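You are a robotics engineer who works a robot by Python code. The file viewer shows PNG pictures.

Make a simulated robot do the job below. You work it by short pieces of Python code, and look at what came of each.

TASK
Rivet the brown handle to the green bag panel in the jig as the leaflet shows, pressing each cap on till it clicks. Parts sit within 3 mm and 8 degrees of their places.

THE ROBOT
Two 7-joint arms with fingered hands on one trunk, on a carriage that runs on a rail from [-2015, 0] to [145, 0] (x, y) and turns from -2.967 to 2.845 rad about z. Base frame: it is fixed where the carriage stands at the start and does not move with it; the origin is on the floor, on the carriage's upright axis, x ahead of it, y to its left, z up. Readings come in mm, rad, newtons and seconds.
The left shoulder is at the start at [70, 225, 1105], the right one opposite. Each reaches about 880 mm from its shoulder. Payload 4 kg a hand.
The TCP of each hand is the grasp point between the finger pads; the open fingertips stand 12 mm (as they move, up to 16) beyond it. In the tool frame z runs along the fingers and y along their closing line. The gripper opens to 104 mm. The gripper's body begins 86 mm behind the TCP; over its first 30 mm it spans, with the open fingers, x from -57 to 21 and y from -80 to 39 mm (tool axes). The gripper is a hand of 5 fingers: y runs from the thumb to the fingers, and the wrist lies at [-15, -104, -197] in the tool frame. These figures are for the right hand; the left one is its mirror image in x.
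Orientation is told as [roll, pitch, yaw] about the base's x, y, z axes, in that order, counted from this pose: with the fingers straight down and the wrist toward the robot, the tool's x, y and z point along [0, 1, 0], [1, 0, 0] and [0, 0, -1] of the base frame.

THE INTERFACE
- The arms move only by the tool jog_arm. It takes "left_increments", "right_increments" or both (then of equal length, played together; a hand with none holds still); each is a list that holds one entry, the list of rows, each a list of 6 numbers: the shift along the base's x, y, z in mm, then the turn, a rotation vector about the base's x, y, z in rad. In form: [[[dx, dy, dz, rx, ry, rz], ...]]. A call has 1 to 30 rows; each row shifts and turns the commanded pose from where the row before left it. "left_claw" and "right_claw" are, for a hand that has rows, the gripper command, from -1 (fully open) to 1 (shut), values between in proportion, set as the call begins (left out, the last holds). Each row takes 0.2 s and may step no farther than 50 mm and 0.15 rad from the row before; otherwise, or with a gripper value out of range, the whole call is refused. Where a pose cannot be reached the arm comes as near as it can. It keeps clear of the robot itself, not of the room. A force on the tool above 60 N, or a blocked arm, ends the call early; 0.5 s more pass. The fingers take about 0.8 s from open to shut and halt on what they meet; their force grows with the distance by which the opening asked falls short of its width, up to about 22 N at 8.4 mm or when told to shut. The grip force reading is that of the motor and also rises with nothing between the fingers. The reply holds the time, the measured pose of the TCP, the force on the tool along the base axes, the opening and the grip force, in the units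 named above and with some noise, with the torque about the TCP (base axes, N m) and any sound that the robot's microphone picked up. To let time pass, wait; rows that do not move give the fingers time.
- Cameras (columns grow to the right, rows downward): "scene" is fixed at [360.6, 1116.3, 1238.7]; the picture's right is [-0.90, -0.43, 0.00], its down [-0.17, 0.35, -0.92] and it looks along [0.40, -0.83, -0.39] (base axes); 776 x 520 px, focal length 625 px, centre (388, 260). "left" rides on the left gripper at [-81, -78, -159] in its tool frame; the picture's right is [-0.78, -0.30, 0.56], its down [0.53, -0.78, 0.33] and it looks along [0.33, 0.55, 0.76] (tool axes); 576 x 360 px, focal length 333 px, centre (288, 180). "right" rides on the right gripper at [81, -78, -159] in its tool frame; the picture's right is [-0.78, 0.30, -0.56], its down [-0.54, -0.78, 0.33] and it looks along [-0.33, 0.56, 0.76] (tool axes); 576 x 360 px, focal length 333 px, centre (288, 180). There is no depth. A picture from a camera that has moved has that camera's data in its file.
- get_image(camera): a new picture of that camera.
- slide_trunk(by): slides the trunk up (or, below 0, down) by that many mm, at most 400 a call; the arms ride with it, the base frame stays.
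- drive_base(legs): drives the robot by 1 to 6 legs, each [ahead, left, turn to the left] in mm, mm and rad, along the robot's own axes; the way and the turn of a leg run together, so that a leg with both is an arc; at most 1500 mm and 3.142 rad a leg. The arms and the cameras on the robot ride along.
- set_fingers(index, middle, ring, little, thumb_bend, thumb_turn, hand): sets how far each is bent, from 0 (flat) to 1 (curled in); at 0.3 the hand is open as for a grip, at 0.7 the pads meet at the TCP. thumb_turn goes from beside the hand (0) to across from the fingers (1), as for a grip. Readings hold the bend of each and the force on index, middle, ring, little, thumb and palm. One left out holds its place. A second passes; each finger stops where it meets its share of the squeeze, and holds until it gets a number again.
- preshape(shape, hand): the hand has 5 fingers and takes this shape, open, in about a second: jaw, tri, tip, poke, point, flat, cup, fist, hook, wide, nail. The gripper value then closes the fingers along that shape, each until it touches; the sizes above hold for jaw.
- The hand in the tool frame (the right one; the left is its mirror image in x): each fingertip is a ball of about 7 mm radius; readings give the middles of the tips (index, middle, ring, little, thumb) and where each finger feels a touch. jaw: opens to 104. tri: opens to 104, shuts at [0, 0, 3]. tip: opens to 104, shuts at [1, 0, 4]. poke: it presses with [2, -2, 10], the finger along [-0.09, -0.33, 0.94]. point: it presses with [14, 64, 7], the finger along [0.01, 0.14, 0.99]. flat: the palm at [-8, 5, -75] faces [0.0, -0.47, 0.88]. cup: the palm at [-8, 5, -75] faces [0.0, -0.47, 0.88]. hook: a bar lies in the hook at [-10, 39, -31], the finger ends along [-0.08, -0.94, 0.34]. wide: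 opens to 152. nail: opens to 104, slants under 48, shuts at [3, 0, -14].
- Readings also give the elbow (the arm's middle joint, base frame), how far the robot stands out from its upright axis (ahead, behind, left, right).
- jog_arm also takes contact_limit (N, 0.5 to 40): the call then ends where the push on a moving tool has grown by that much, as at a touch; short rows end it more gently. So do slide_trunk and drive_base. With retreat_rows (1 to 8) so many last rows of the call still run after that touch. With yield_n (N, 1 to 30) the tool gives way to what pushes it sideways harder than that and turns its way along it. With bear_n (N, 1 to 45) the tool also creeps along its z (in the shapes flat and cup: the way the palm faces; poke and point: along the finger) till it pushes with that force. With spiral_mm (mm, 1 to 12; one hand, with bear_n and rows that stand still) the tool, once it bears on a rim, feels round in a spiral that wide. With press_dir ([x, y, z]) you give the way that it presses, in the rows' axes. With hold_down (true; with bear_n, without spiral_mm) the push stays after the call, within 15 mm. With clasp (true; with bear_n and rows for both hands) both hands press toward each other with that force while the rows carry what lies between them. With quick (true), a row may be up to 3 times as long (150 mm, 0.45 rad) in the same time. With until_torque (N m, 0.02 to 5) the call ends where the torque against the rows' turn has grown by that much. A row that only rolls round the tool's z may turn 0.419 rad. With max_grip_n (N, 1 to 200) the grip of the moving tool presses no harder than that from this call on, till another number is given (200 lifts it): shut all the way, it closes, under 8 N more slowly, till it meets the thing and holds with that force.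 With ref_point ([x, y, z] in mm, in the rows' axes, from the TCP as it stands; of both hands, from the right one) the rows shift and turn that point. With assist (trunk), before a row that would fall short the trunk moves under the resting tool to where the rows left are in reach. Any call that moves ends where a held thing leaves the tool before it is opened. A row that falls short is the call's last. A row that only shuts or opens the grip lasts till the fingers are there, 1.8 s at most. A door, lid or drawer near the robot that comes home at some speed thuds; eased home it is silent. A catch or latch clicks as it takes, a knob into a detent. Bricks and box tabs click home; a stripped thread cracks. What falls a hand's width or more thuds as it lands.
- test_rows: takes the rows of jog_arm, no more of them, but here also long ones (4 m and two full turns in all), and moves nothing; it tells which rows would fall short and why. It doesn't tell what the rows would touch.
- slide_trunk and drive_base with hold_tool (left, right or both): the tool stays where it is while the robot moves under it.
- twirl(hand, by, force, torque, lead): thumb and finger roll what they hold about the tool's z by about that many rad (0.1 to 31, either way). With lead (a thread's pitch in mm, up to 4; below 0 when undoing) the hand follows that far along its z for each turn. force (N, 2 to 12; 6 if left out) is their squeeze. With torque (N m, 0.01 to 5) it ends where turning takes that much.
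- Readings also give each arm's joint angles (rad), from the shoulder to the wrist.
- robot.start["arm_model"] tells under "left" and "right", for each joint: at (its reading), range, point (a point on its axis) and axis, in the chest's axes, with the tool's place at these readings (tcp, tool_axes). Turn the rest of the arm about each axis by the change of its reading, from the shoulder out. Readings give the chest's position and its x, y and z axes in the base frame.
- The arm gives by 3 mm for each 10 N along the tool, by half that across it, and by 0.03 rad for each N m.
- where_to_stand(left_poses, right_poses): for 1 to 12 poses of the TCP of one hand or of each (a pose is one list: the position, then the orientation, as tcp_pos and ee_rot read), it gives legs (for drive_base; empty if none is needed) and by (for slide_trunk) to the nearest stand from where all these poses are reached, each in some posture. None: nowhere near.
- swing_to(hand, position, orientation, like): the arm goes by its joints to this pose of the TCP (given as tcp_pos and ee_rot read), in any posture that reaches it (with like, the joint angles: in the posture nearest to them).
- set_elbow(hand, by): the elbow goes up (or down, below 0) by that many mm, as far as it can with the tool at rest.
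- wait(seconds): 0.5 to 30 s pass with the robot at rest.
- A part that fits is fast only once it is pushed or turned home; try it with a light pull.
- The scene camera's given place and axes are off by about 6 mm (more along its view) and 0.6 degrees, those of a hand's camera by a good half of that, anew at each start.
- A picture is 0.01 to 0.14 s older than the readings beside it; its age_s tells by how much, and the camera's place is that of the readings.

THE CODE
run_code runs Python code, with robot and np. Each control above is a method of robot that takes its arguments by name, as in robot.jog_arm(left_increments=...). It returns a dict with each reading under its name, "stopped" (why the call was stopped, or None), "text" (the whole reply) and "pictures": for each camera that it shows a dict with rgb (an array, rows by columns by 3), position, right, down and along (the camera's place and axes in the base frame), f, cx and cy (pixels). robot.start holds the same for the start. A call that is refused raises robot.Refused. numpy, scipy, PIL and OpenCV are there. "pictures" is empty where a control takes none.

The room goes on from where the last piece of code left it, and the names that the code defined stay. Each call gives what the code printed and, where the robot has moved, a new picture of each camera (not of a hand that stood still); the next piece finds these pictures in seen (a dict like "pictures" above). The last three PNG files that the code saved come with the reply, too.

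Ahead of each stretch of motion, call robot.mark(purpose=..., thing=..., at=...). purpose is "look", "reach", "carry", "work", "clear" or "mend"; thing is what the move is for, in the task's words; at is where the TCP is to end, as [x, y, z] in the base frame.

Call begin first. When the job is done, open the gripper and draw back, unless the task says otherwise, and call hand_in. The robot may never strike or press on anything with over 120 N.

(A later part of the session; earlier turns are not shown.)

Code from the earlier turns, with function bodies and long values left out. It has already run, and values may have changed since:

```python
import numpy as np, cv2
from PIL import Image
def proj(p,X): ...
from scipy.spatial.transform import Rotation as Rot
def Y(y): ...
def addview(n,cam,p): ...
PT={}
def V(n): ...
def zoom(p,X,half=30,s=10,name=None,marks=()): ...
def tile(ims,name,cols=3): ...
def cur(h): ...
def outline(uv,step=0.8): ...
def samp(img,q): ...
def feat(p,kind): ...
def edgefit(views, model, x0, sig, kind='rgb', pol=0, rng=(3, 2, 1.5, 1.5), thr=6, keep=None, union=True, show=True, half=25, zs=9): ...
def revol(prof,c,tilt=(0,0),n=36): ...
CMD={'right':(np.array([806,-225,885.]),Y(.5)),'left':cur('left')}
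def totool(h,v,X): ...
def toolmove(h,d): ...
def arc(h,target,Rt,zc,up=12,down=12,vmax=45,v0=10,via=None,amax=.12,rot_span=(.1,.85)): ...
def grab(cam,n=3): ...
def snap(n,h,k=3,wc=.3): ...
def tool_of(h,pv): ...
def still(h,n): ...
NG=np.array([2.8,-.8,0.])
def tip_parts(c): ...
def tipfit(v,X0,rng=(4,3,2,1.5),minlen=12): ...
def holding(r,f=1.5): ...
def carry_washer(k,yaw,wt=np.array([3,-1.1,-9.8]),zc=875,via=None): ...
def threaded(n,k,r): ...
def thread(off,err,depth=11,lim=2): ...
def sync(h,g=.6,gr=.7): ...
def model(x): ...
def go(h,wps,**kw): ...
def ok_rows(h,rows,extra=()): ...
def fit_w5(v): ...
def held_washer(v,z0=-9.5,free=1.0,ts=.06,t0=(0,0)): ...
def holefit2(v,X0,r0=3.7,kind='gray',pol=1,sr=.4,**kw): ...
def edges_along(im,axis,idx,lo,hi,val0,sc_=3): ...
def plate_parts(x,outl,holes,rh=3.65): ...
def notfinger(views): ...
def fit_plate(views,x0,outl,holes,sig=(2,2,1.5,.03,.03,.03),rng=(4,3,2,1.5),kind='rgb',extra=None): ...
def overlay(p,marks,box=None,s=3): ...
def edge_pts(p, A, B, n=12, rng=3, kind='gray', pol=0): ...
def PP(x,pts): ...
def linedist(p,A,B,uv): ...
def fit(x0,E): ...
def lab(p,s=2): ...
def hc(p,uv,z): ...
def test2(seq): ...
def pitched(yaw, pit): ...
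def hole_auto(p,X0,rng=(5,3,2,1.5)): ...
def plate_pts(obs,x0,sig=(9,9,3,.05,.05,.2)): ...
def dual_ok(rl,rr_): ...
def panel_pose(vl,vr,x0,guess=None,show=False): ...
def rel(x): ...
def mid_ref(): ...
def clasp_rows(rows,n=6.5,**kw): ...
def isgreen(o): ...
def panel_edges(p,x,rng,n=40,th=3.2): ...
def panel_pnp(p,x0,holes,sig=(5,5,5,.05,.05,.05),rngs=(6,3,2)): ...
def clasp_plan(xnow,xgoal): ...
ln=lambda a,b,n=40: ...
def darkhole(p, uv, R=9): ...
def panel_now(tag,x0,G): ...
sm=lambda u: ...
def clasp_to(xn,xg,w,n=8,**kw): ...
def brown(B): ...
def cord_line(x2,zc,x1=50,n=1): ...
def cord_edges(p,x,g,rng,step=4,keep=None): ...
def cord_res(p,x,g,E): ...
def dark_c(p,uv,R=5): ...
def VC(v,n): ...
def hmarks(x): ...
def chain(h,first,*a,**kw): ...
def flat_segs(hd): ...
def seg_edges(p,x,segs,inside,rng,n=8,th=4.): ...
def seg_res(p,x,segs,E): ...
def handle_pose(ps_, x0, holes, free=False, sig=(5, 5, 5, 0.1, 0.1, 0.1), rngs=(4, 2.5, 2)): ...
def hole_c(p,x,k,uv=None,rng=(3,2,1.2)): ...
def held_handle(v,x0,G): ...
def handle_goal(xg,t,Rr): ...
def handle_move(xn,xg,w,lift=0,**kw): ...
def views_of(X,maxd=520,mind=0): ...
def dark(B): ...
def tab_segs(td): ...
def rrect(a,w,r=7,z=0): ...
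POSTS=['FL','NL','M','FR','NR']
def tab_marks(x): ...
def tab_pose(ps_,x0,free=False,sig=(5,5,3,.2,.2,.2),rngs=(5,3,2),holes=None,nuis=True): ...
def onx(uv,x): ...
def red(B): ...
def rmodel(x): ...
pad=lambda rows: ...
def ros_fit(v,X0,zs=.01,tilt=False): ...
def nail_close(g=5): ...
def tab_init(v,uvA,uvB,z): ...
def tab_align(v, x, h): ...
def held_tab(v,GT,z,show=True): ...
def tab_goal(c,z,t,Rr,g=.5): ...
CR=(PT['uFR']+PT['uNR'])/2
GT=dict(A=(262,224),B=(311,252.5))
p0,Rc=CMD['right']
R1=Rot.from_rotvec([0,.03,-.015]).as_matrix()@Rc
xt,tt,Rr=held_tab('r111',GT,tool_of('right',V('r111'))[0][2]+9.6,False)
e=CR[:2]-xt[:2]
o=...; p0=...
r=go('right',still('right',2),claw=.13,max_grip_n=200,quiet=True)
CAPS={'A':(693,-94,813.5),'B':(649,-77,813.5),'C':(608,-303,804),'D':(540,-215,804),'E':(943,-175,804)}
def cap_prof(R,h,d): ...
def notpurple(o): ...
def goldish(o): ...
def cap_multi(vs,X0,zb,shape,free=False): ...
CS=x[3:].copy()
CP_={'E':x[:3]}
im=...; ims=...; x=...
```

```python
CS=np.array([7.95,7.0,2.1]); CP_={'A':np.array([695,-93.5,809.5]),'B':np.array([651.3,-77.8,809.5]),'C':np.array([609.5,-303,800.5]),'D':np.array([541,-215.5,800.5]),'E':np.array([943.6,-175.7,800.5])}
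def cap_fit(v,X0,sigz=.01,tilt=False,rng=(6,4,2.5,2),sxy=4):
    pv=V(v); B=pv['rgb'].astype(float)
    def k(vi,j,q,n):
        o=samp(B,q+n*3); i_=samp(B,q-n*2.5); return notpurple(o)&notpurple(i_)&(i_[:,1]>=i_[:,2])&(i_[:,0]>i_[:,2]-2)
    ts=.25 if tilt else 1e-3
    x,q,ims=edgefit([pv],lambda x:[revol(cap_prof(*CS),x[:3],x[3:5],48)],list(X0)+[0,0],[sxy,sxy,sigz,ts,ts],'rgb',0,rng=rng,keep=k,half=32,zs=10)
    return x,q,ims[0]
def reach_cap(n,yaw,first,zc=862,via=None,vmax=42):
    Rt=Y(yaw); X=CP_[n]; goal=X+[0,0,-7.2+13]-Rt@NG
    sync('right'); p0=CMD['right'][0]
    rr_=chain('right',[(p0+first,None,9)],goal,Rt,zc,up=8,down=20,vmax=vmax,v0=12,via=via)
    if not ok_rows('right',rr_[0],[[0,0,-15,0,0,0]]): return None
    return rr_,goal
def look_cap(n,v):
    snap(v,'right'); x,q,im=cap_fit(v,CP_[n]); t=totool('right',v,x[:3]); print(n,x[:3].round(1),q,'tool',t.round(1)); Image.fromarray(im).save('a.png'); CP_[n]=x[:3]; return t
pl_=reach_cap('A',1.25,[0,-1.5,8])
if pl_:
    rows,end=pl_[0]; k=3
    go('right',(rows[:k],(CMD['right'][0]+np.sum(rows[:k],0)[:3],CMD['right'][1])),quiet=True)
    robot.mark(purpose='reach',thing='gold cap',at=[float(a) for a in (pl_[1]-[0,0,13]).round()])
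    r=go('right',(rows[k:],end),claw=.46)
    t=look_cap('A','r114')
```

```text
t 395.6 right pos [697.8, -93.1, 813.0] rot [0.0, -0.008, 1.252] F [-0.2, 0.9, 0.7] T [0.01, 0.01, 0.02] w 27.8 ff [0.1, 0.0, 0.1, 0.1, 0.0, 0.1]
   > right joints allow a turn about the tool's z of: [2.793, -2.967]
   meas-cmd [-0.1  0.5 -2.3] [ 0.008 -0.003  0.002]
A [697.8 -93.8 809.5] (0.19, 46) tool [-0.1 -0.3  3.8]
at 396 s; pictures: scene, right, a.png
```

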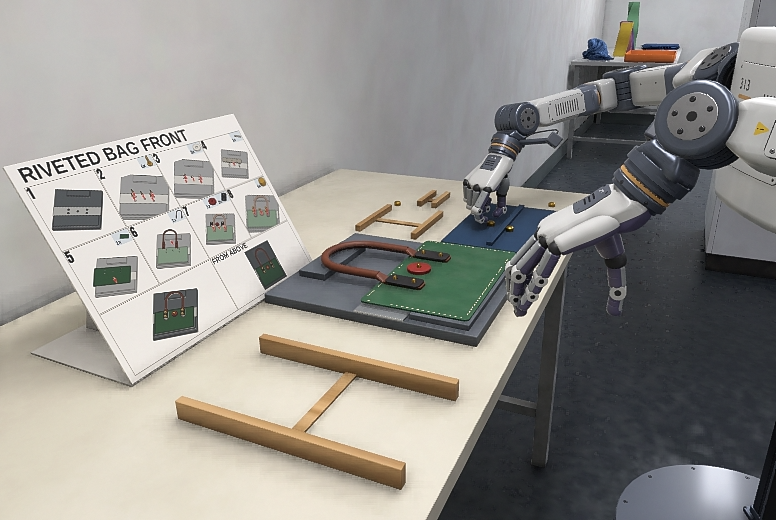

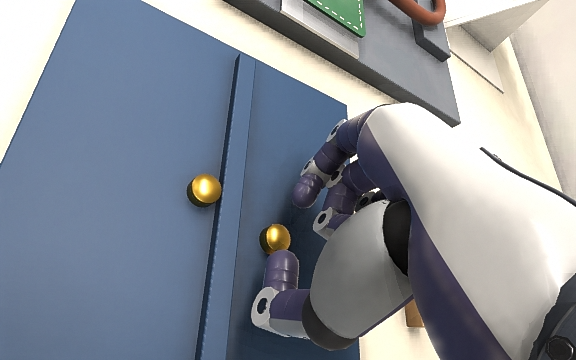

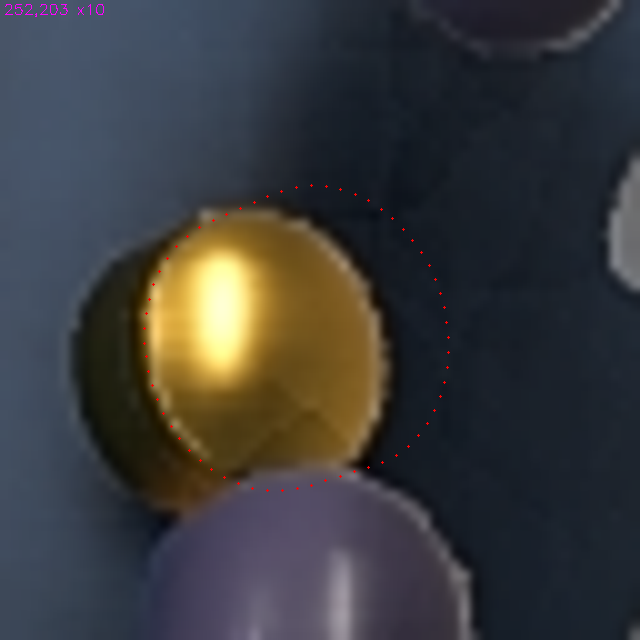

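```python
_feat=feat
def feat(p,kind):
    if kind=='gold':
        B=p['rgb'].astype(float); return (100*(np.minimum(B[...,0],B[...,1])-B[...,2])/(B.max(-1)+25))[...,None]
    return _feat(p,kind)
def cap_fit(v,X0,sigz=.01,tilt=False,rng=(6,4,2.5,2),sxy=4):
    pv=V(v); B=pv['rgb'].astype(float); F=feat(pv,'gold')
    def k(vi,j,q,n): return notpurple(samp(B,q+n*2.5))&notpurple(samp(B,q-n*2.5))
    ts=.25 if tilt else 1e-3
    x,q,ims=edgefit([pv],lambda x:[revol(cap_prof(*CS),x[:3],x[3:5],48)],list(X0)+[0,0],[sxy,sxy,sigz,ts,ts],'gold',-1,rng=rng,keep=k,half=32,zs=10,thr=5)
    return x,q,ims[0]
x,q,im=cap_fit('r114',(694.5,-93.8,809.5)); t=totool('right','r114',x[:3]); print(x.round(1),q,t.round(1)); CP_['A']=x[:3]
xb,q,im2=cap_fit('r114',CP_['B']); print(xb.round(1),q); CP_['B']=xb[:3]; tile([im,im2],'a.png',2)
```

```text
[694.2 -95.5 809.5  -0.   -0. ] (0.3, 97) [ 2.8 -3.1  3.8]
[650.1 -78.3 809.5  -0.   -0. ] (0.3, 126)
at 396 s; pictures: a.png
```

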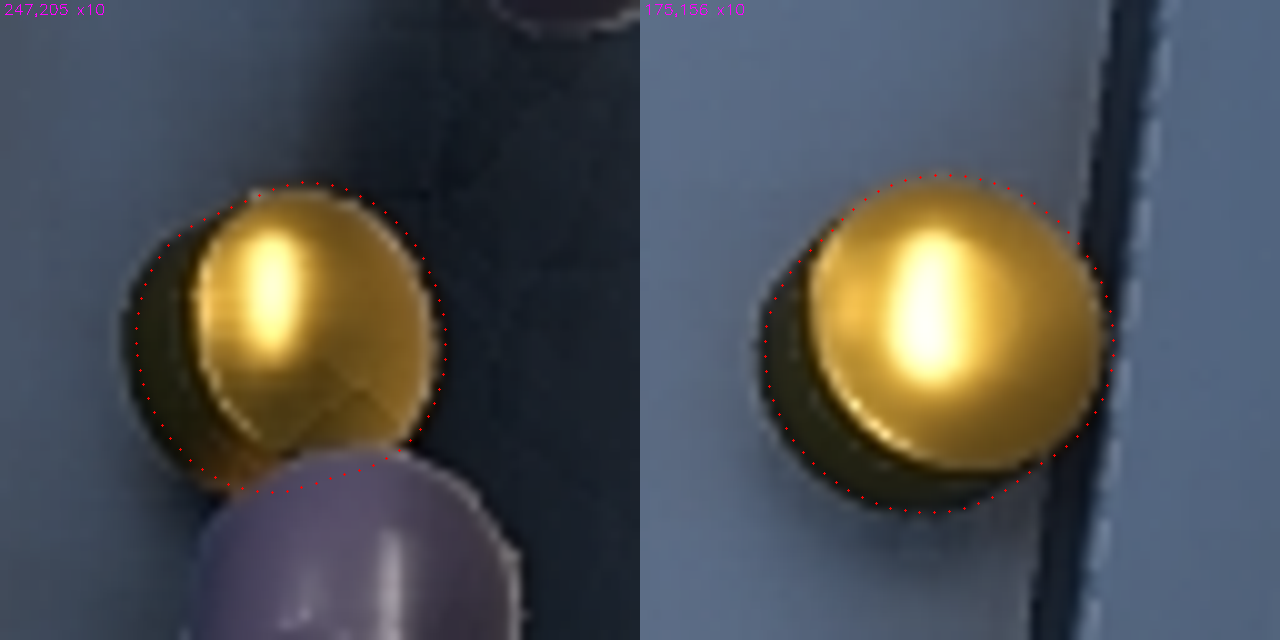

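```python
print(CS)
t=look_cap('A','r115')
Image.fromarray(V('r115')['rgb']).resize((1152,720),Image.BICUBIC).save('b.png')
print(cur('right'))
```

```text
[7.95 7.   2.1 ]
A [694.2 -95.5 809.5] (0.32, 99) tool [ 2.8 -3.1  3.8]
(array([697.8, -93.1, 813. ]), array([[-0.94961337,  0.31341373,  0.00250736],
       [ 0.31342376,  0.94958298,  0.00759683],
       [-0.        ,  0.00799991, -0.999968  ]]))
at 396 s; pictures: a.png, b.png
```

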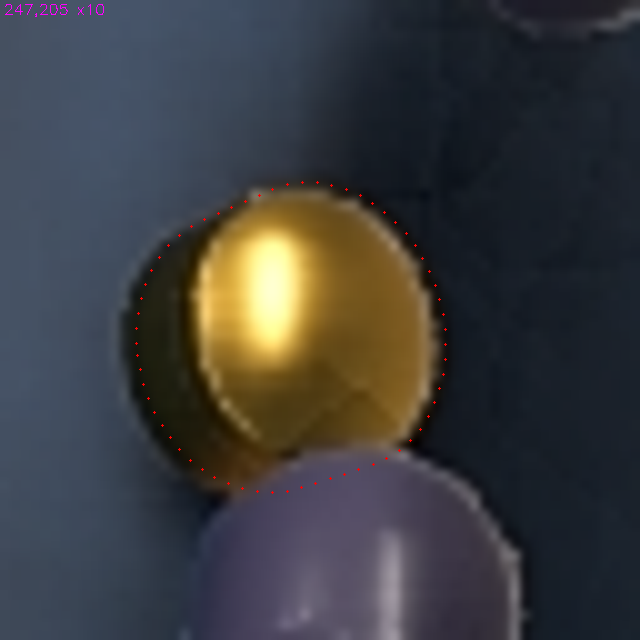

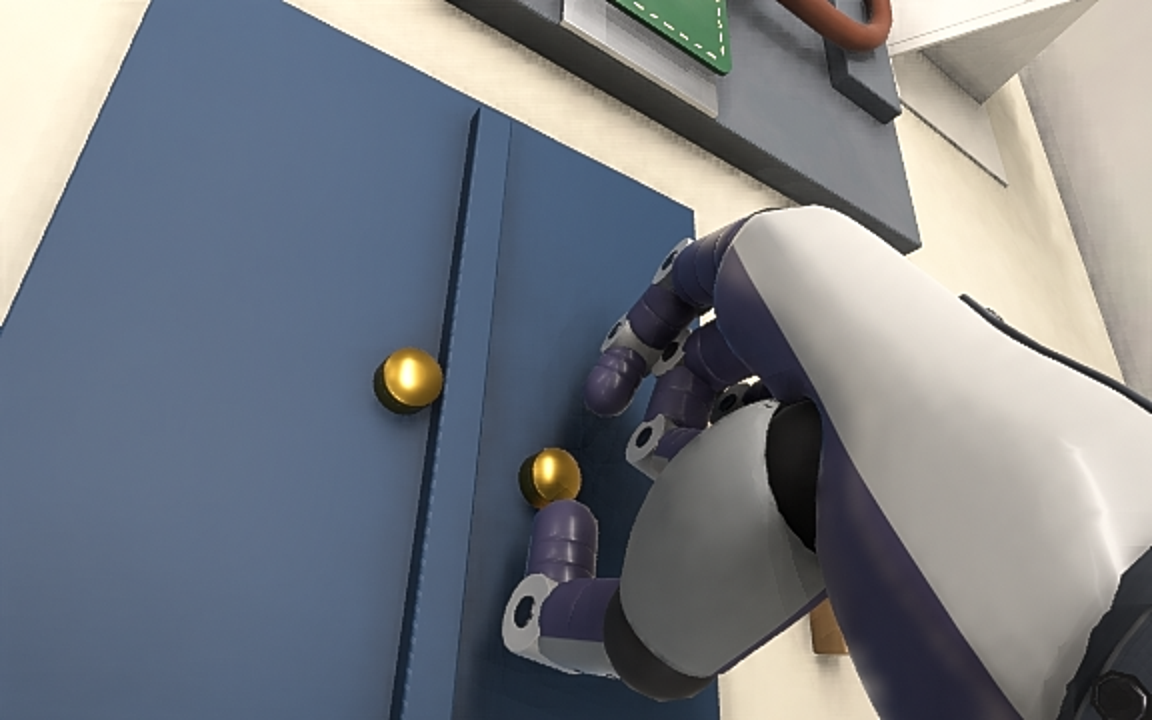

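```python
g=toolmove('right',(0.4,t[1]+.8,t[2]+7.2-2))
robot.mark(purpose='reach',thing='gold cap',at=[float(a) for a in g])
r=go('right',[(g,None,5)],quiet=True)
r=nail_close(5)
if holding(r):
    robot.mark(purpose='carry',thing='gold cap',at=[723.7,229.8,835.])
    r=go('right',[(CMD['right'][0]+[0,0,24],None,8)])
print(r['right_width'],r['right_finger forces'],r['right_fingertips'][::4],r.get('right_touch'))
snap('r116','right'); Image.fromarray(zoom(V('r116'),(280,235),50,8)).save('a.png')
```

```text
down [696.7, -95.4, 801.9] [0.8, 0.2, 2.0] [1.7, 0.0, 0.1, 0.0, 0.1, 0.0] [[6.0, 17.9, -7.5], None, None, None, None]
shut [697.1, -95.0, 800.5] [-0.3, -0.9, 3.3] 11.5 [7.1, 0.0, 0.0, 0.0, 5.9, 0.0] [[2.8, 6.9, -9.9], None, None, None, [1.6, -8.8, -13.8]] [[2.9, 12.3, -14.1], [3.2, -14.6, -15.5]]
t 400.7 right pos [697.4, -95.8, 823.0] rot [-0.001, -0.006, 1.252] F [-0.8, 0.3, 0.1] T [0.01, 0.02, 0.05] w 10.7 ff [4.1, 0.0, 0.1, 0.1, 4.1, 0.0]
   > right_touch: [[1.3, 6.6, -12.4], -, -, -, [2.0, -9.5, -13.2]]
   > right joints allow a turn about the tool's z of: [2.793, -2.967]
   meas-cmd [ 0.3 -0.8 -1.5] [-0.002 -0.    -0.   ]
10.7 [4.1, 0.0, 0.1, 0.1, 4.1, 0.0] [[3.0, 11.4, -13.2], [3.4, -13.1, -16.1]] [[1.3, 6.6, -12.4], None, None, None, [2.0, -9.5, -13.2]]
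at 401 s; pictures: scene, right, a.png
```

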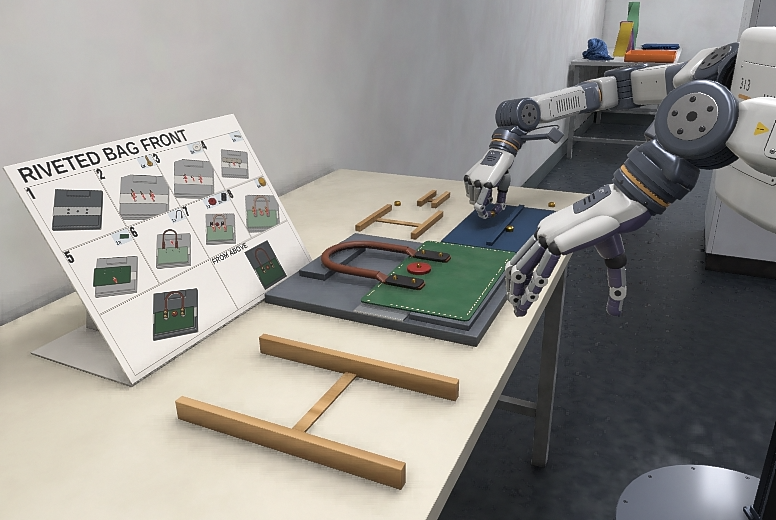

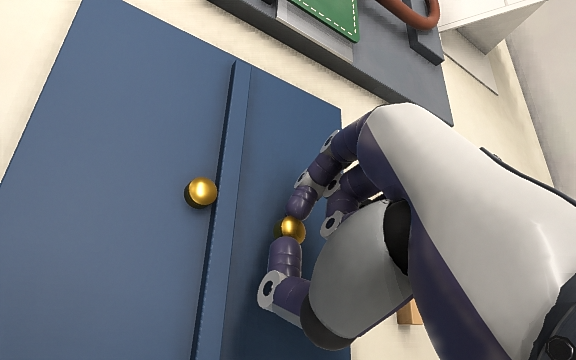

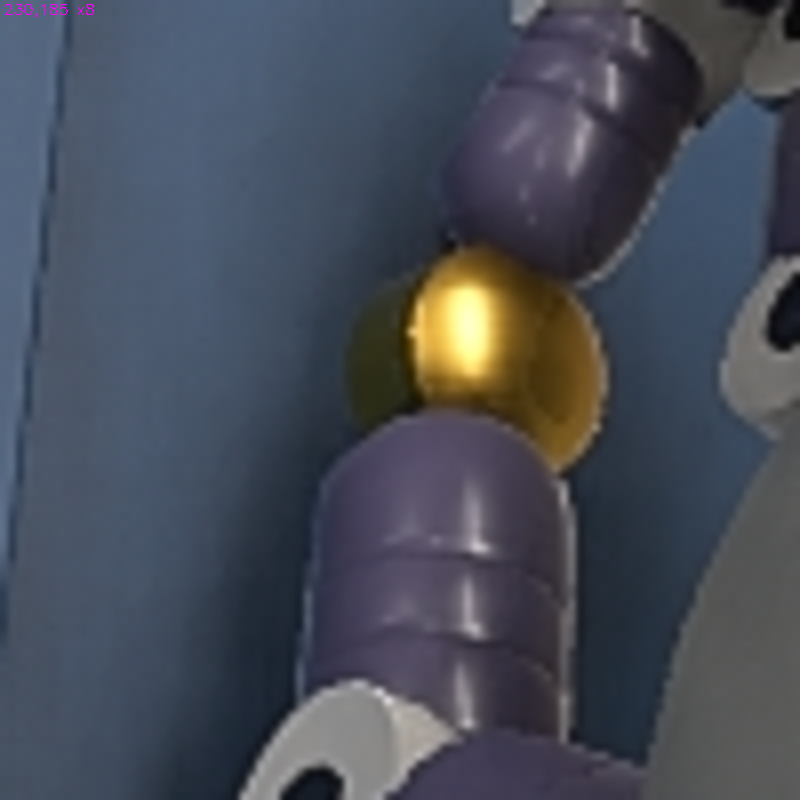

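```python
pv=V('r116'); p_,R_=tool_of('right',pv); print(p_,R_)
X0=p_+R_@np.array([2.5,-1.3,-8.5])
x,q,im=cap_fit('r116',X0,sigz=1,tilt=True); print(x,q,totool('right','r116',x[:3]))
def circ(x,R,h,n=60):
    a=np.linspace(0,2*np.pi,n,endpoint=False); Q=Rot.from_rotvec([x[3],x[4],0]).as_matrix()
    return x[:3]+(np.stack([R*np.cos(a),R*np.sin(a),np.full(n,h)],1))@Q.T
x0=np.r_[X0,0,0]
im2=zoom(pv,X0+[0,0,4],32,10,marks=[circ(x0,7.95,0),circ(x0,7.95,7)])
Image.fromarray(np.hstack([im,im2])).save('a.png')
```

```text
[697.58380561 -95.43431435 822.931133  ] [[-0.94950337  0.31374773  0.00238946]
 [ 0.31375633  0.94948797  0.00543741]
 [-0.00056279  0.00591255 -0.99998236]]
[693.60062896 -97.23364496 833.32687322  -0.08548353  -0.02753096] (0.09, 79) [  3.21163766  -2.8966901  -10.41485821]
at 401 s; pictures: a.png
```

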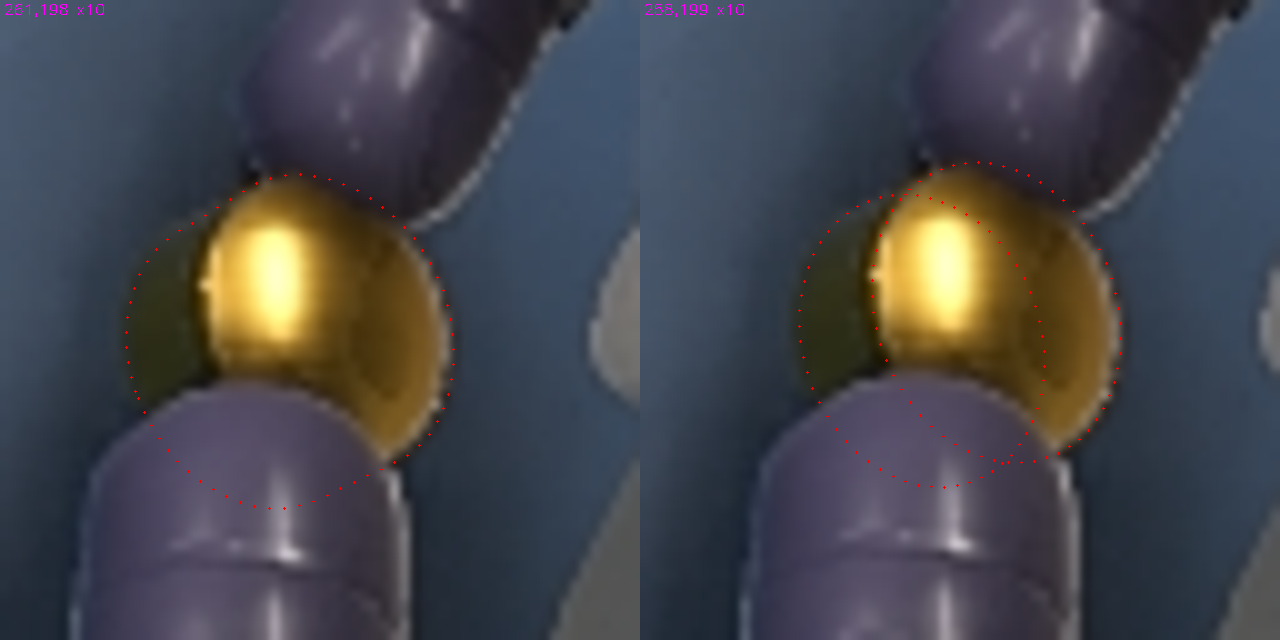

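```python
print(r['right_fingertips']); print(PT)
CT=np.array([2.2,-1.6,-8.5])
def plan_cap(post,CT,yaw=1.2,hov=7,zc=866,via=None):
    Rt=Y(yaw); goal=PT['u'+post]+[0,0,hov]-Rt@CT
    sync('right')
    rr_=arc('right',goal,Rt,zc,up=4,down=14,vmax=42,v0=11,via=via)
    print(goal,len(rr_[0]),ok_rows('right',rr_[0],[[0,0,-15,0,0,0]]))
    return rr_,goal
rr_,goal=plan_cap('M',CT,zc=875)
print(np.round(CMD['right'][0]+np.cumsum(np.array(rr_[0])[:,:3],0)))
```

```text
[[3.0, 11.4, -13.2], [-9.1, -2.5, -57.2], [-24.9, -5.5, -64.0], [-37.6, -5.4, -69.5], [3.4, -13.1, -16.1]]
{'W1': array([ 716.84877203, -156.16861757,  811.36129585]), 'W2': array([ 722.07312876, -309.66418401,  802.72596111]), 'W3': array([ 844.21769073, -347.8523379 ,  802.63459797]), 'W4': array([ 956.93825907, -218.03878213,  802.57852154]), 'bFR': array([907.56640144, 154.9541417 , 828.92901788]), 'bNL': array([860.02498689, 304.53499172, 829.02741245]), 'bNR': array([860.13303187, 155.50657785, 829.19976128]), 'hFL': array([739.95376206, 290.07845785, 820.82945443]), 'hFR': array([739.90088792, 170.09780642, 821.07008132]), 'hM': array([723.92372528, 230.10148431, 821.01297161]), 'hNL': array([707.9683143 , 290.08246613, 820.86523775]), 'hNR': array([707.8629405 , 170.1218815 , 821.06778073]), 'hdL1': array([1014.4096311 ,   45.28060949,  826.66271818]), 'hdL2': array([983.56147276,  37.2082771 , 824.2762159 ]), 'jFL': array([923.30388435, 383.80061458, 816.43449121]), 'jFR': array([923.49487949,  76.423431  , 816.10347031]), 'jNL': array([574.58088321, 384.45696777, 816.07179123]), 'jNR': array([574.04203709,  76.27213813, 816.18674424]), 'mFR': array([ 759.68792962, -249.17793873,  806.53417468]), 'mNL': array([570.04584697,  29.41925361, 806.30712811]), 'mNR': array([ 570.09316612, -249.1246111 ,  806.46720092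]), 'sNL': array([589.42893051, 374.34267201, 825.98676745]), 'sNR': array([589.14693531,  86.48897014, 826.21577466]), 'stFR': array([764.98617101,  76.51648417, 819.39548804]), 'tF': array([1245.66484832, -440.56596187,  798.20062101]), 'tN': array([ 526.22382287, -441.49818587,  798.21046324]), 'tab1a': array([773.68317236,  20.98723096, 809.22954243]), 'tab1b': array([765.88374925, -10.4821484 , 812.60709015]), 'hdR1': array([1044.67418312,  -70.97222059,  829.59615049]), 'hdR2': array([1014.28023383,  -78.72031671,  826.51671362]), 'rl1': array([ 823.94612227, -135.20752203,  814.98682316]), 'rl2': array([ 950.02901432, -134.86313805,  813.65185891]), 'rl3': array([ 897.69138089, -185.64066077,  814.44057159]), 'rl4': array([ 862.54188984, -185.30435931,  812.86518823]), 'P4': array([ 804.9625517 , -226.41013973,  800.72448148]), 'fFL': array([608.28783519, 650.21140976, 829.27638548]), 'fFR': array([608.22597146, 530.22694718, 829.25511124]), 'fM': array([592.25914186, 590.2293607 , 829.21828955]), 'fNL': array([576.28499489, 650.25449314, 829.16349203]), 'fNR': array([576.22994536, 530.23583351, 829.26440837]), 'gFL': array([800.32689248, 650.13727106, 827.66979728]), 'gFR': array([800.3228319 , 530.14745859, 827.76490209]), 'gM': array([784.32565547, 590.14404352, 827.7122153 ]), 'gNL': array([768.33290648, 650.15969344, 827.68069643]), 'gNR': array([768.32382113, 530.14710117, 827.7570583 ]), 'sFL': array([678.61700238, 374.0599028 , 826.36218734]), 'stFL': array([764.54162528, 384.52552116, 819.45530177]), 'stNL': array([685.28602381, 384.62827704, 819.36390309]), 'P5': array([ 874.5785285 , -332.24247292,  815.00387326]), 'P3': array([ 680.7, -205.3,  810. ]), 'P1': array([563.2, 150.2, 801.2]), 'tFL': array([740.16915077, 290.01900089, 842.45022082]), 'tNL':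 array([708.66860136, 289.59480118, 842.41072436]), 'tM': array([724.22848149, 230.35190641, 842.38095305]), 'tFR': array([739.88920614, 170.19712504, 842.28729304]), 'tNR': array([707.68263092, 170.31155807, 842.46564554]), 'uFL': array([740.20059595, 289.91113326, 842.29332564]), 'uNL': array([708.09948889, 289.53038913, 842.2186062 ]), 'uM': array([723.71397199, 229.82842957, 842.24184486]), 'uFR': array([740.30349722, 169.90668867, 842.10024172]), 'uNR': array([707.77333911, 169.9238183 , 842.09707601])}
[726.34423039 230.52250504 840.74184486] 13 True
[[697. -95. 834.]
 [698. -91. 849.]
 [699. -72. 867.]
 [703. -34. 875.]
 [706.   5. 875.]
 [710.  44. 875.]
 [713.  83. 875.]
 [717. 122. 875.]
 [720. 161. 875.]
 [724. 199. 873.]
 [726. 224. 865.]
 [726. 231. 851.]
 [726. 231. 841.]]
at 401 s; pictures: scene
```

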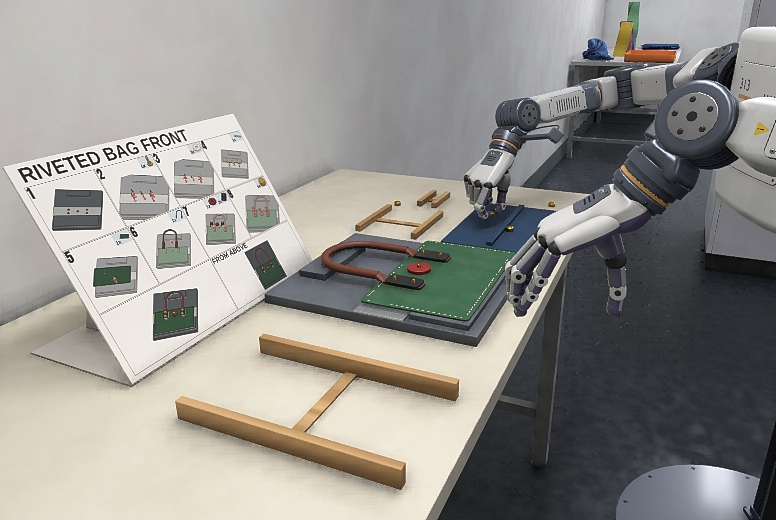

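```python
rr_,goal=plan_cap('M',CT,hov=13,zc=862)
robot.mark(purpose='carry',thing='gold cap',at=[float(a) for a in goal-[0,0,17]])
r=go('right',rr_)
def look_held(post,v,CT0):
    snap(v,'right'); pv=V(v); p_,R_=tool_of('right',pv)
    x,q,im=cap_fit(v,p_+R_@CT0,sigz=.01,tilt=False); ct=totool('right',v,x[:3])
    tp,q2,im2=tipfit(v,PT['u'+post]); tt=totool('right',v,tp)
    print('cap',x[:3].round(1),q,ct.round(1),'tip',tp.round(1),q2,tt.round(1),'tip-cap',(tp-x[:3]).round(1))
    Image.fromarray(np.hstack([im,zoom(pv,tp,32,10,marks=[outline(proj(pv,tip_parts(tp)[0]),1.5)[0]])])).save('a.png')
    return x[:3],tp,ct,tt
c_,tp,ct,tt=look_held('M','r117',CT)
```

```text
[726.34423039 230.52250504 846.74184486] 12 True
t 403.5 right pos [726.1, 232.3, 845.6] rot [0.003, 0.007, 1.198] F [0.6, 0.4, 0.7] T [0.0, -0.02, 0.01] w 10.6 ff [3.9, 0.1, 0.0, 0.1, 4.0, 0.0]
   > right_touch: [[1.3, 8.3, -12.5], -, -, -, [2.4, -8.8, -13.7]]
   > right joints allow a turn about the tool's z of: [2.618, -1.396]
   meas-cmd [-0.2  1.8 -1.1] [-0.005  0.005 -0.002]
Traceback (most recent call last):
  File "code15", line 23, in edgefit
    parts=[proj(p,m) for m in model(x)]; ol=[outline(u) for u in parts]
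                              ~~~~~^^^
  File "code191", line 10, in <lambda>
    x,q,ims=edgefit([pv],lambda x:[revol(cap_prof(*CS),x[:3],x[3:5],48)],list(X0)+[0,0],[sxy,sxy,sigz,ts,ts],'gold',-1,rng=rng,keep=k,half=32,zs=10,thr=5)
                                   ~~~~~^^^^^^^^^^^^^^^^^^^^^^^^^^^^^^^
  File "code15", line 50, in revol
    return np.vstack([circ((0,0,z),r,n) for r,z in prof])@Rm.T+np.array(c)
                      ~~~~^^^^^^^^^^^^^
  File "code195", line 6, in circ
    a=np.linspace(0,2*np.pi,n,endpoint=False); Q=Rot.from_rotvec([x[3],x[4],0]).as_matrix()
                                                                  ~^^^
IndexError: tuple index out of range
at 404 s; pictures: scene, right
```

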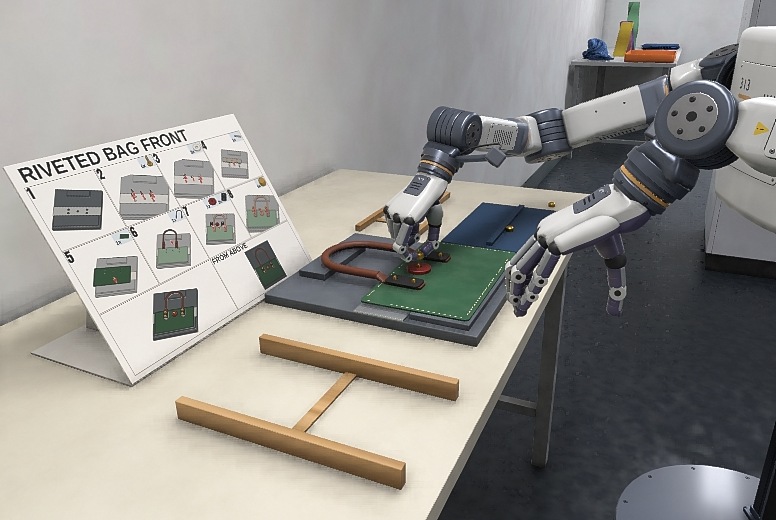

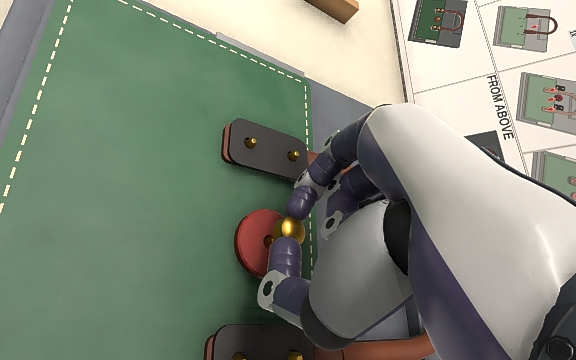

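```python
circ2=circ
def circ(c,r,n=36):
    a=np.linspace(0,2*np.pi,n,endpoint=False); return np.array(c,float)+np.stack([r*np.cos(a),r*np.sin(a),0*a],1)
c_,tp,ct,tt=look_held('M','r117',CT)
addview('s117','scene',grab('scene',3))
Image.fromarray(zoom(V('s117'),tp+[0,0,8],24,14,marks=[circ(c_,7.95),circ(c_+[0,0,7],7.95),outline(proj(V('s117'),tip_parts(tp)[0]),1.5)[0]])).save('b.png')
for k in ['NL','FL']:
    a=tipfit('r117',PT['u'+k]); print(k,(a[0]-PT['u'+k]).round(1),a[1])
```

```text
cap [723.2 230.9 854.7] (0.47, 79) [ 2.3 -1.9 -8.5] tip [720.8 229.7 842.2] (0.17, 3) [ 4.1 -3.8  3.9] tip-cap [ -2.5  -1.2 -12.4]
NL [-0.1  0.1  0. ] (0.53, 24)
FL [-0.1  1.2  0. ] (0.42, 25)
at 404 s; pictures: a.png, b.png
```

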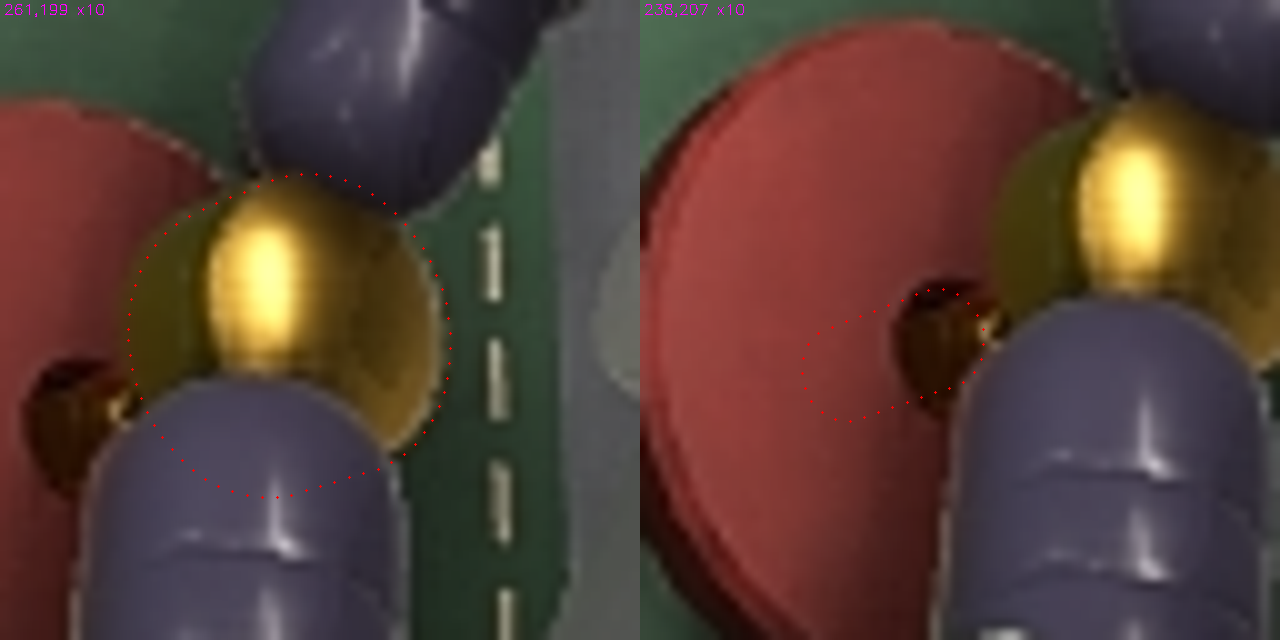

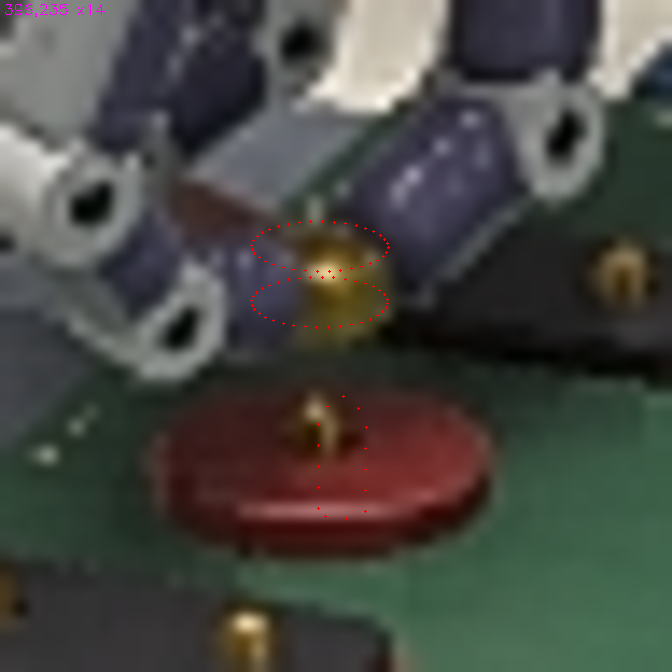

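```python
p=CMD['right'][0]+[0.1,-0.7,0]
r=go('right',[(p+[0,0,-8],None,4),(p+[0,0,-19],None,2)],contact_limit=3)
print(r['stopped'],r['right_fingertips'][::4])
snap('r118','right'); addview('s118','scene',grab('scene',3))
Image.fromarray(np.hstack([zoom(V('r118'),PT['uM'],42,8),zoom(V('s118'),PT['uM'],24,14)])).save('a.png')
```

```text
STOPPED: stopped in row 9 (right hand): the force on the tool changed by as much as was asked; the commanded pose now lies on the row's line, as far along as the tool got
t 406.1 right pos [726.4, 229.5, 829.7] rot [0.003, 0.005, 1.198] F [-0.2, 0.6, 1.4] T [-0.02, -0.01, 0.0] w 10.7 ff [4.6, 0.1, 0.0, 0.0, 4.7, 0.0]
   > right_touch: [[1.8, 6.9, -12.0], -, -, -, [1.9, -9.0, -13.1]]
   > right joints allow a turn about the tool's z of: [2.618, -1.396]
   > stopped in row 9 (right hand): the force on the tool changed by as much as was asked; the commanded pose now lies on the row's line, as far along as the tool got
   meas-cmd [-0.  -0.3  2. ] [-0.004  0.005 -0.002]
stopped in row 9 (right hand): the force on the tool changed by as much as was asked; the commanded pose now lies on the row's line, as far along as the tool got [[2.8, 12.5, -14.2], [3.4, -13.1, -16.1]]
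at 406 s; pictures: scene, right, a.png
```

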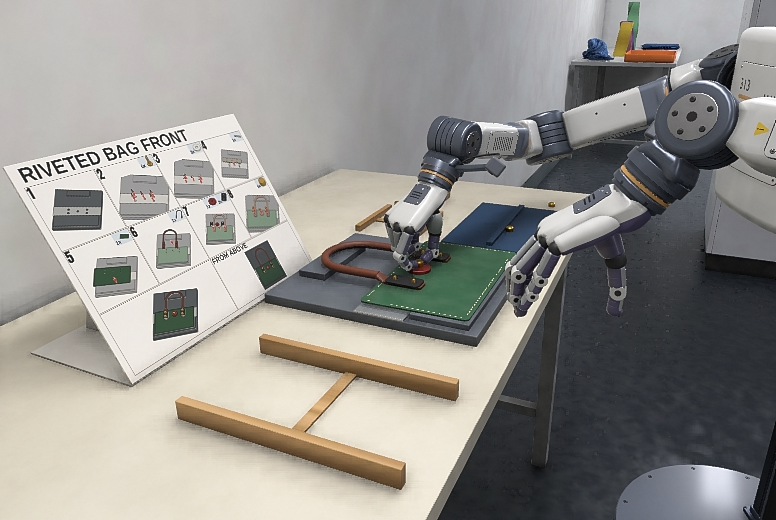

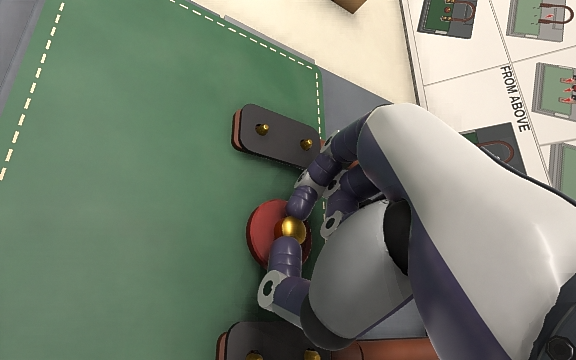

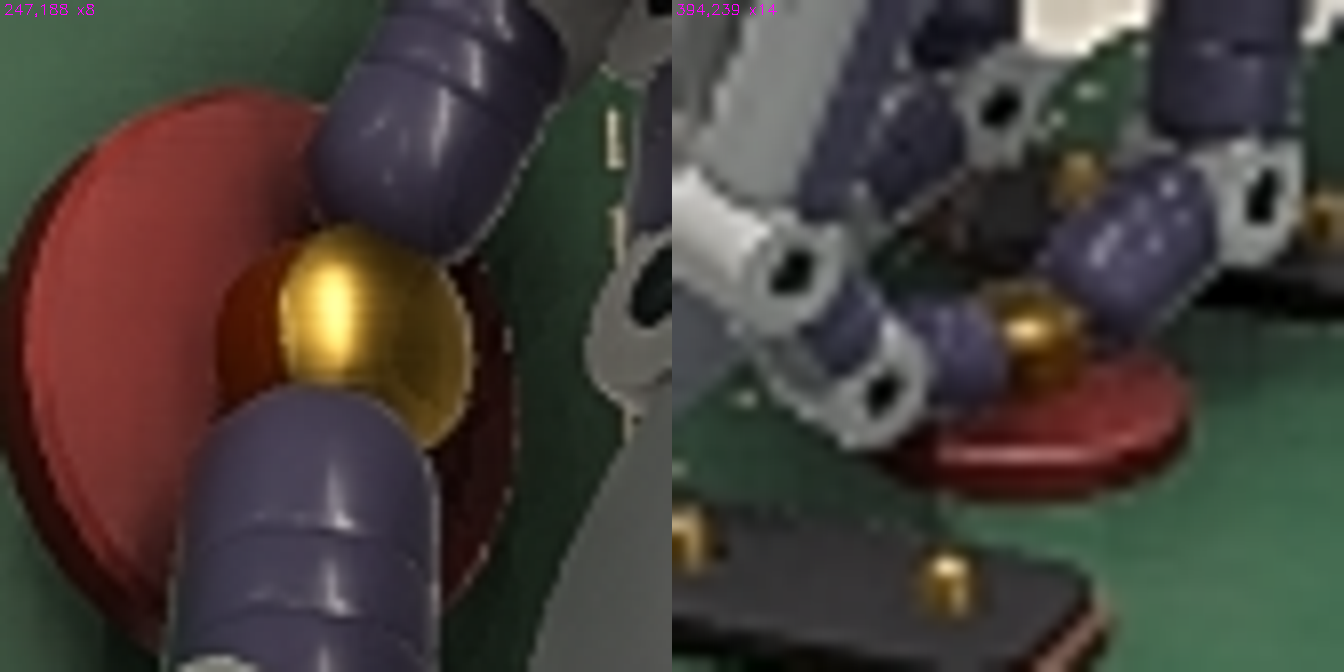

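```python
def release_and_reach(n,yaw,zc=862,via=None,first=(0,0,14),dx=(0,0,0)):
    keep=CP_[n].copy(); CP_[n]=keep+np.array(dx)
    out=reach_cap(n,yaw,np.array(first,float),zc=zc,via=via); CP_[n]=keep
    if out is None: return None
    rr_,goal=out
    robot.mark(purpose='clear',thing='gold cap',at=[float(a) for a in CMD['right'][0]+first])
    r=go('right',still('right',2),claw=.46,max_grip_n=200,quiet=True); print('open',r['right_width'],r['right_finger forces'],r['stopped'])
    if r['right_width']<20: r=go('right',still('right',2),claw=.46,max_grip_n=200,quiet=True); print('open',r['right_width'],r['right_finger forces'],r['stopped'])
    robot.mark(purpose='reach',thing='gold cap',at=[float(a) for a in goal-[0,0,13]])
    return go('right',rr_)
r=release_and_reach('B',np.pi/2,zc=858,dx=(-1,0,0))
t=look_cap('B','r119')
addview('s119','scene',grab('scene',3))
Image.fromarray(zoom(V('s119'),PT['uM'],40,10)).save('b.png')
```

```text
open 28.0 [0.0, 0.0, 0.0, 0.0, 0.0, 0.1] None
t 410.8 right pos [653.8, -75.4, 815.7] rot [-0.002, 0.0, 1.576] F [0.9, 0.3, -0.1] T [-0.01, 0.0, -0.02] w 28.0 ff [0.1, 0.0, 0.1, 0.0, 0.1, 0.0]
   > right joints allow a turn about the tool's z of: [2.967, -2.967]
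   meas-cmd [1.9 2.1 0.4] [ 0.    -0.002  0.005]
B [651.7 -78.  809.5] (0.35, 93) tool [ 1.3 -2.2  5.9]
at 411 s; pictures: scene, right, a.png, b.png
```

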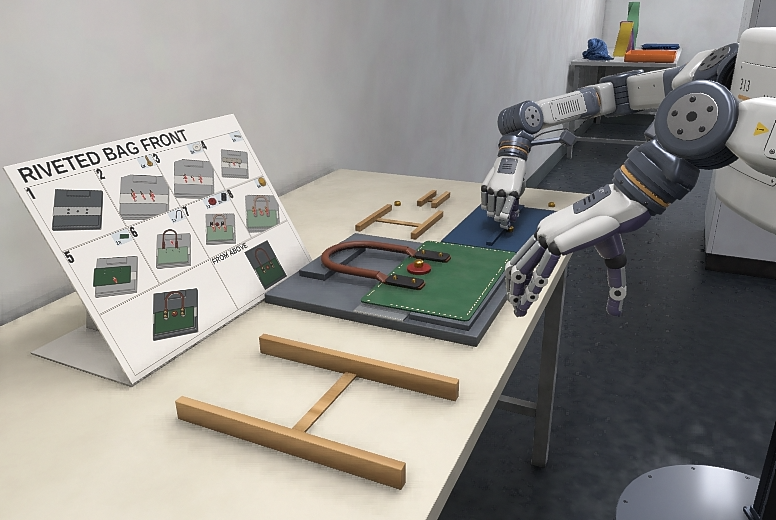

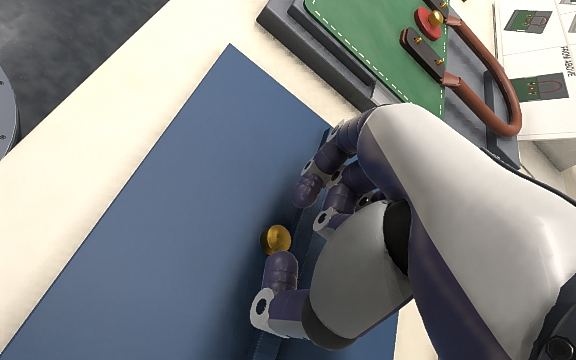

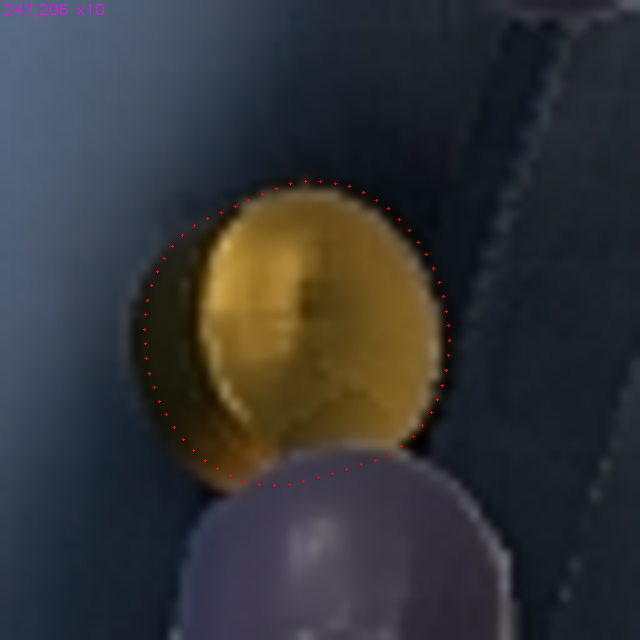

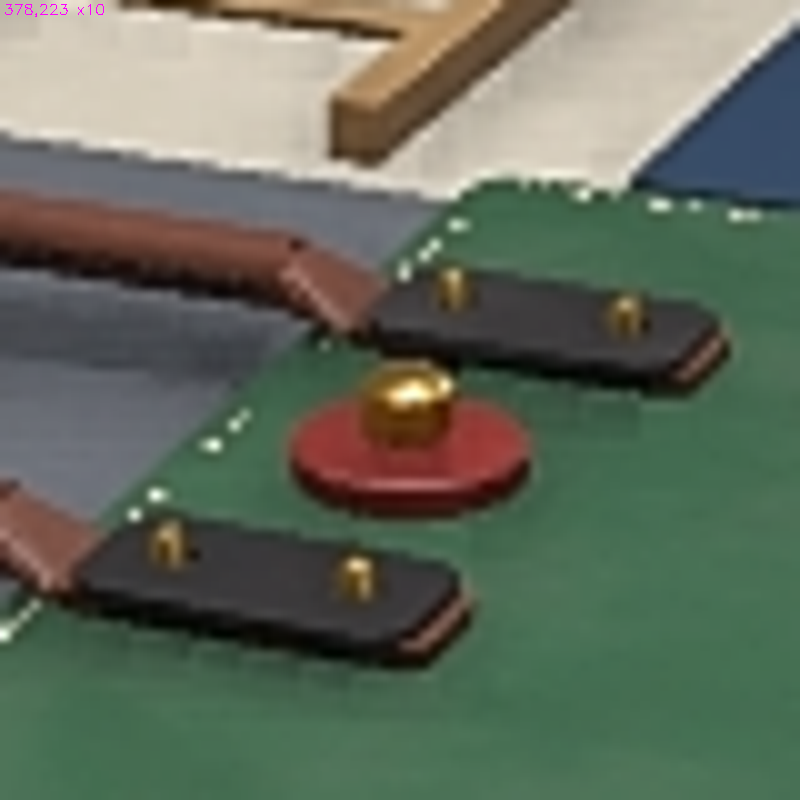

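```python
def pick_cap(t,bx=.6,want=2.8):
    g=toolmove('right',(t[0]+bx-want,t[1]+.8,t[2]+7.2-2))
    r=go('right',[(g,None,5)],quiet=True)
    r=nail_close(5)
    return r
def lift_cap(post):
    robot.mark(purpose='carry',thing='gold cap',at=[float(a) for a in PT['u'+post]+[2,1,-12.5]])
    r=go('right',[(CMD['right'][0]+[0,0,24],None,8)],quiet=True)
    print('lifted',r['stopped'],r['right_width'],r['right_finger forces'],r['right_fingertips'][::4],r.get('right_touch'))
    return r
r=pick_cap(t,want=2.5)
if holding(r):
    r=lift_cap('FL')
snap('r120','right'); pv=V('r120'); p_,R_=tool_of('right',pv)
x,q,im=cap_fit('r120',p_+R_@np.array([1.8,-1.1,-7.8]),sigz=.01,tilt=True); print(x,q,totool('right','r120',x[:3]))
Image.fromarray(im).save('a.png')
```

```text
down [652.6, -76.8, 801.1] [0.4, 0.0, 1.9] [1.4, 0.1, 0.0, 0.0, 1.3, 0.1] [[5.9, 16.8, -6.3], None, None, None, [-6.1, -43.4, -13.6]]
shut [652.5, -77.1, 800.7] [1.0, -0.3, 3.4] 10.6 [6.4, 0.1, 0.0, 0.0, 6.1, 0.0] [[2.8, 7.3, -8.5], None, None, None, [2.8, -9.3, -12.5]] [[3.8, 10.9, -14.1], [3.0, -15.0, -14.7]]
lifted None 11.1 [3.3, 0.0, 0.0, 0.0, 3.3, 0.0] [[2.8, 11.2, -12.3], [2.5, -16.1, -15.0]] [[2.3, 6.3, -10.3], None, None, None, [1.8, -9.4, -13.2]]
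[651.94733643 -78.92757341 832.33531315   0.10616909  -0.03859099] (0.22, 83) [ 1.10244368 -1.82586056 -7.79825527]
at 415 s; pictures: scene, right, a.png
```

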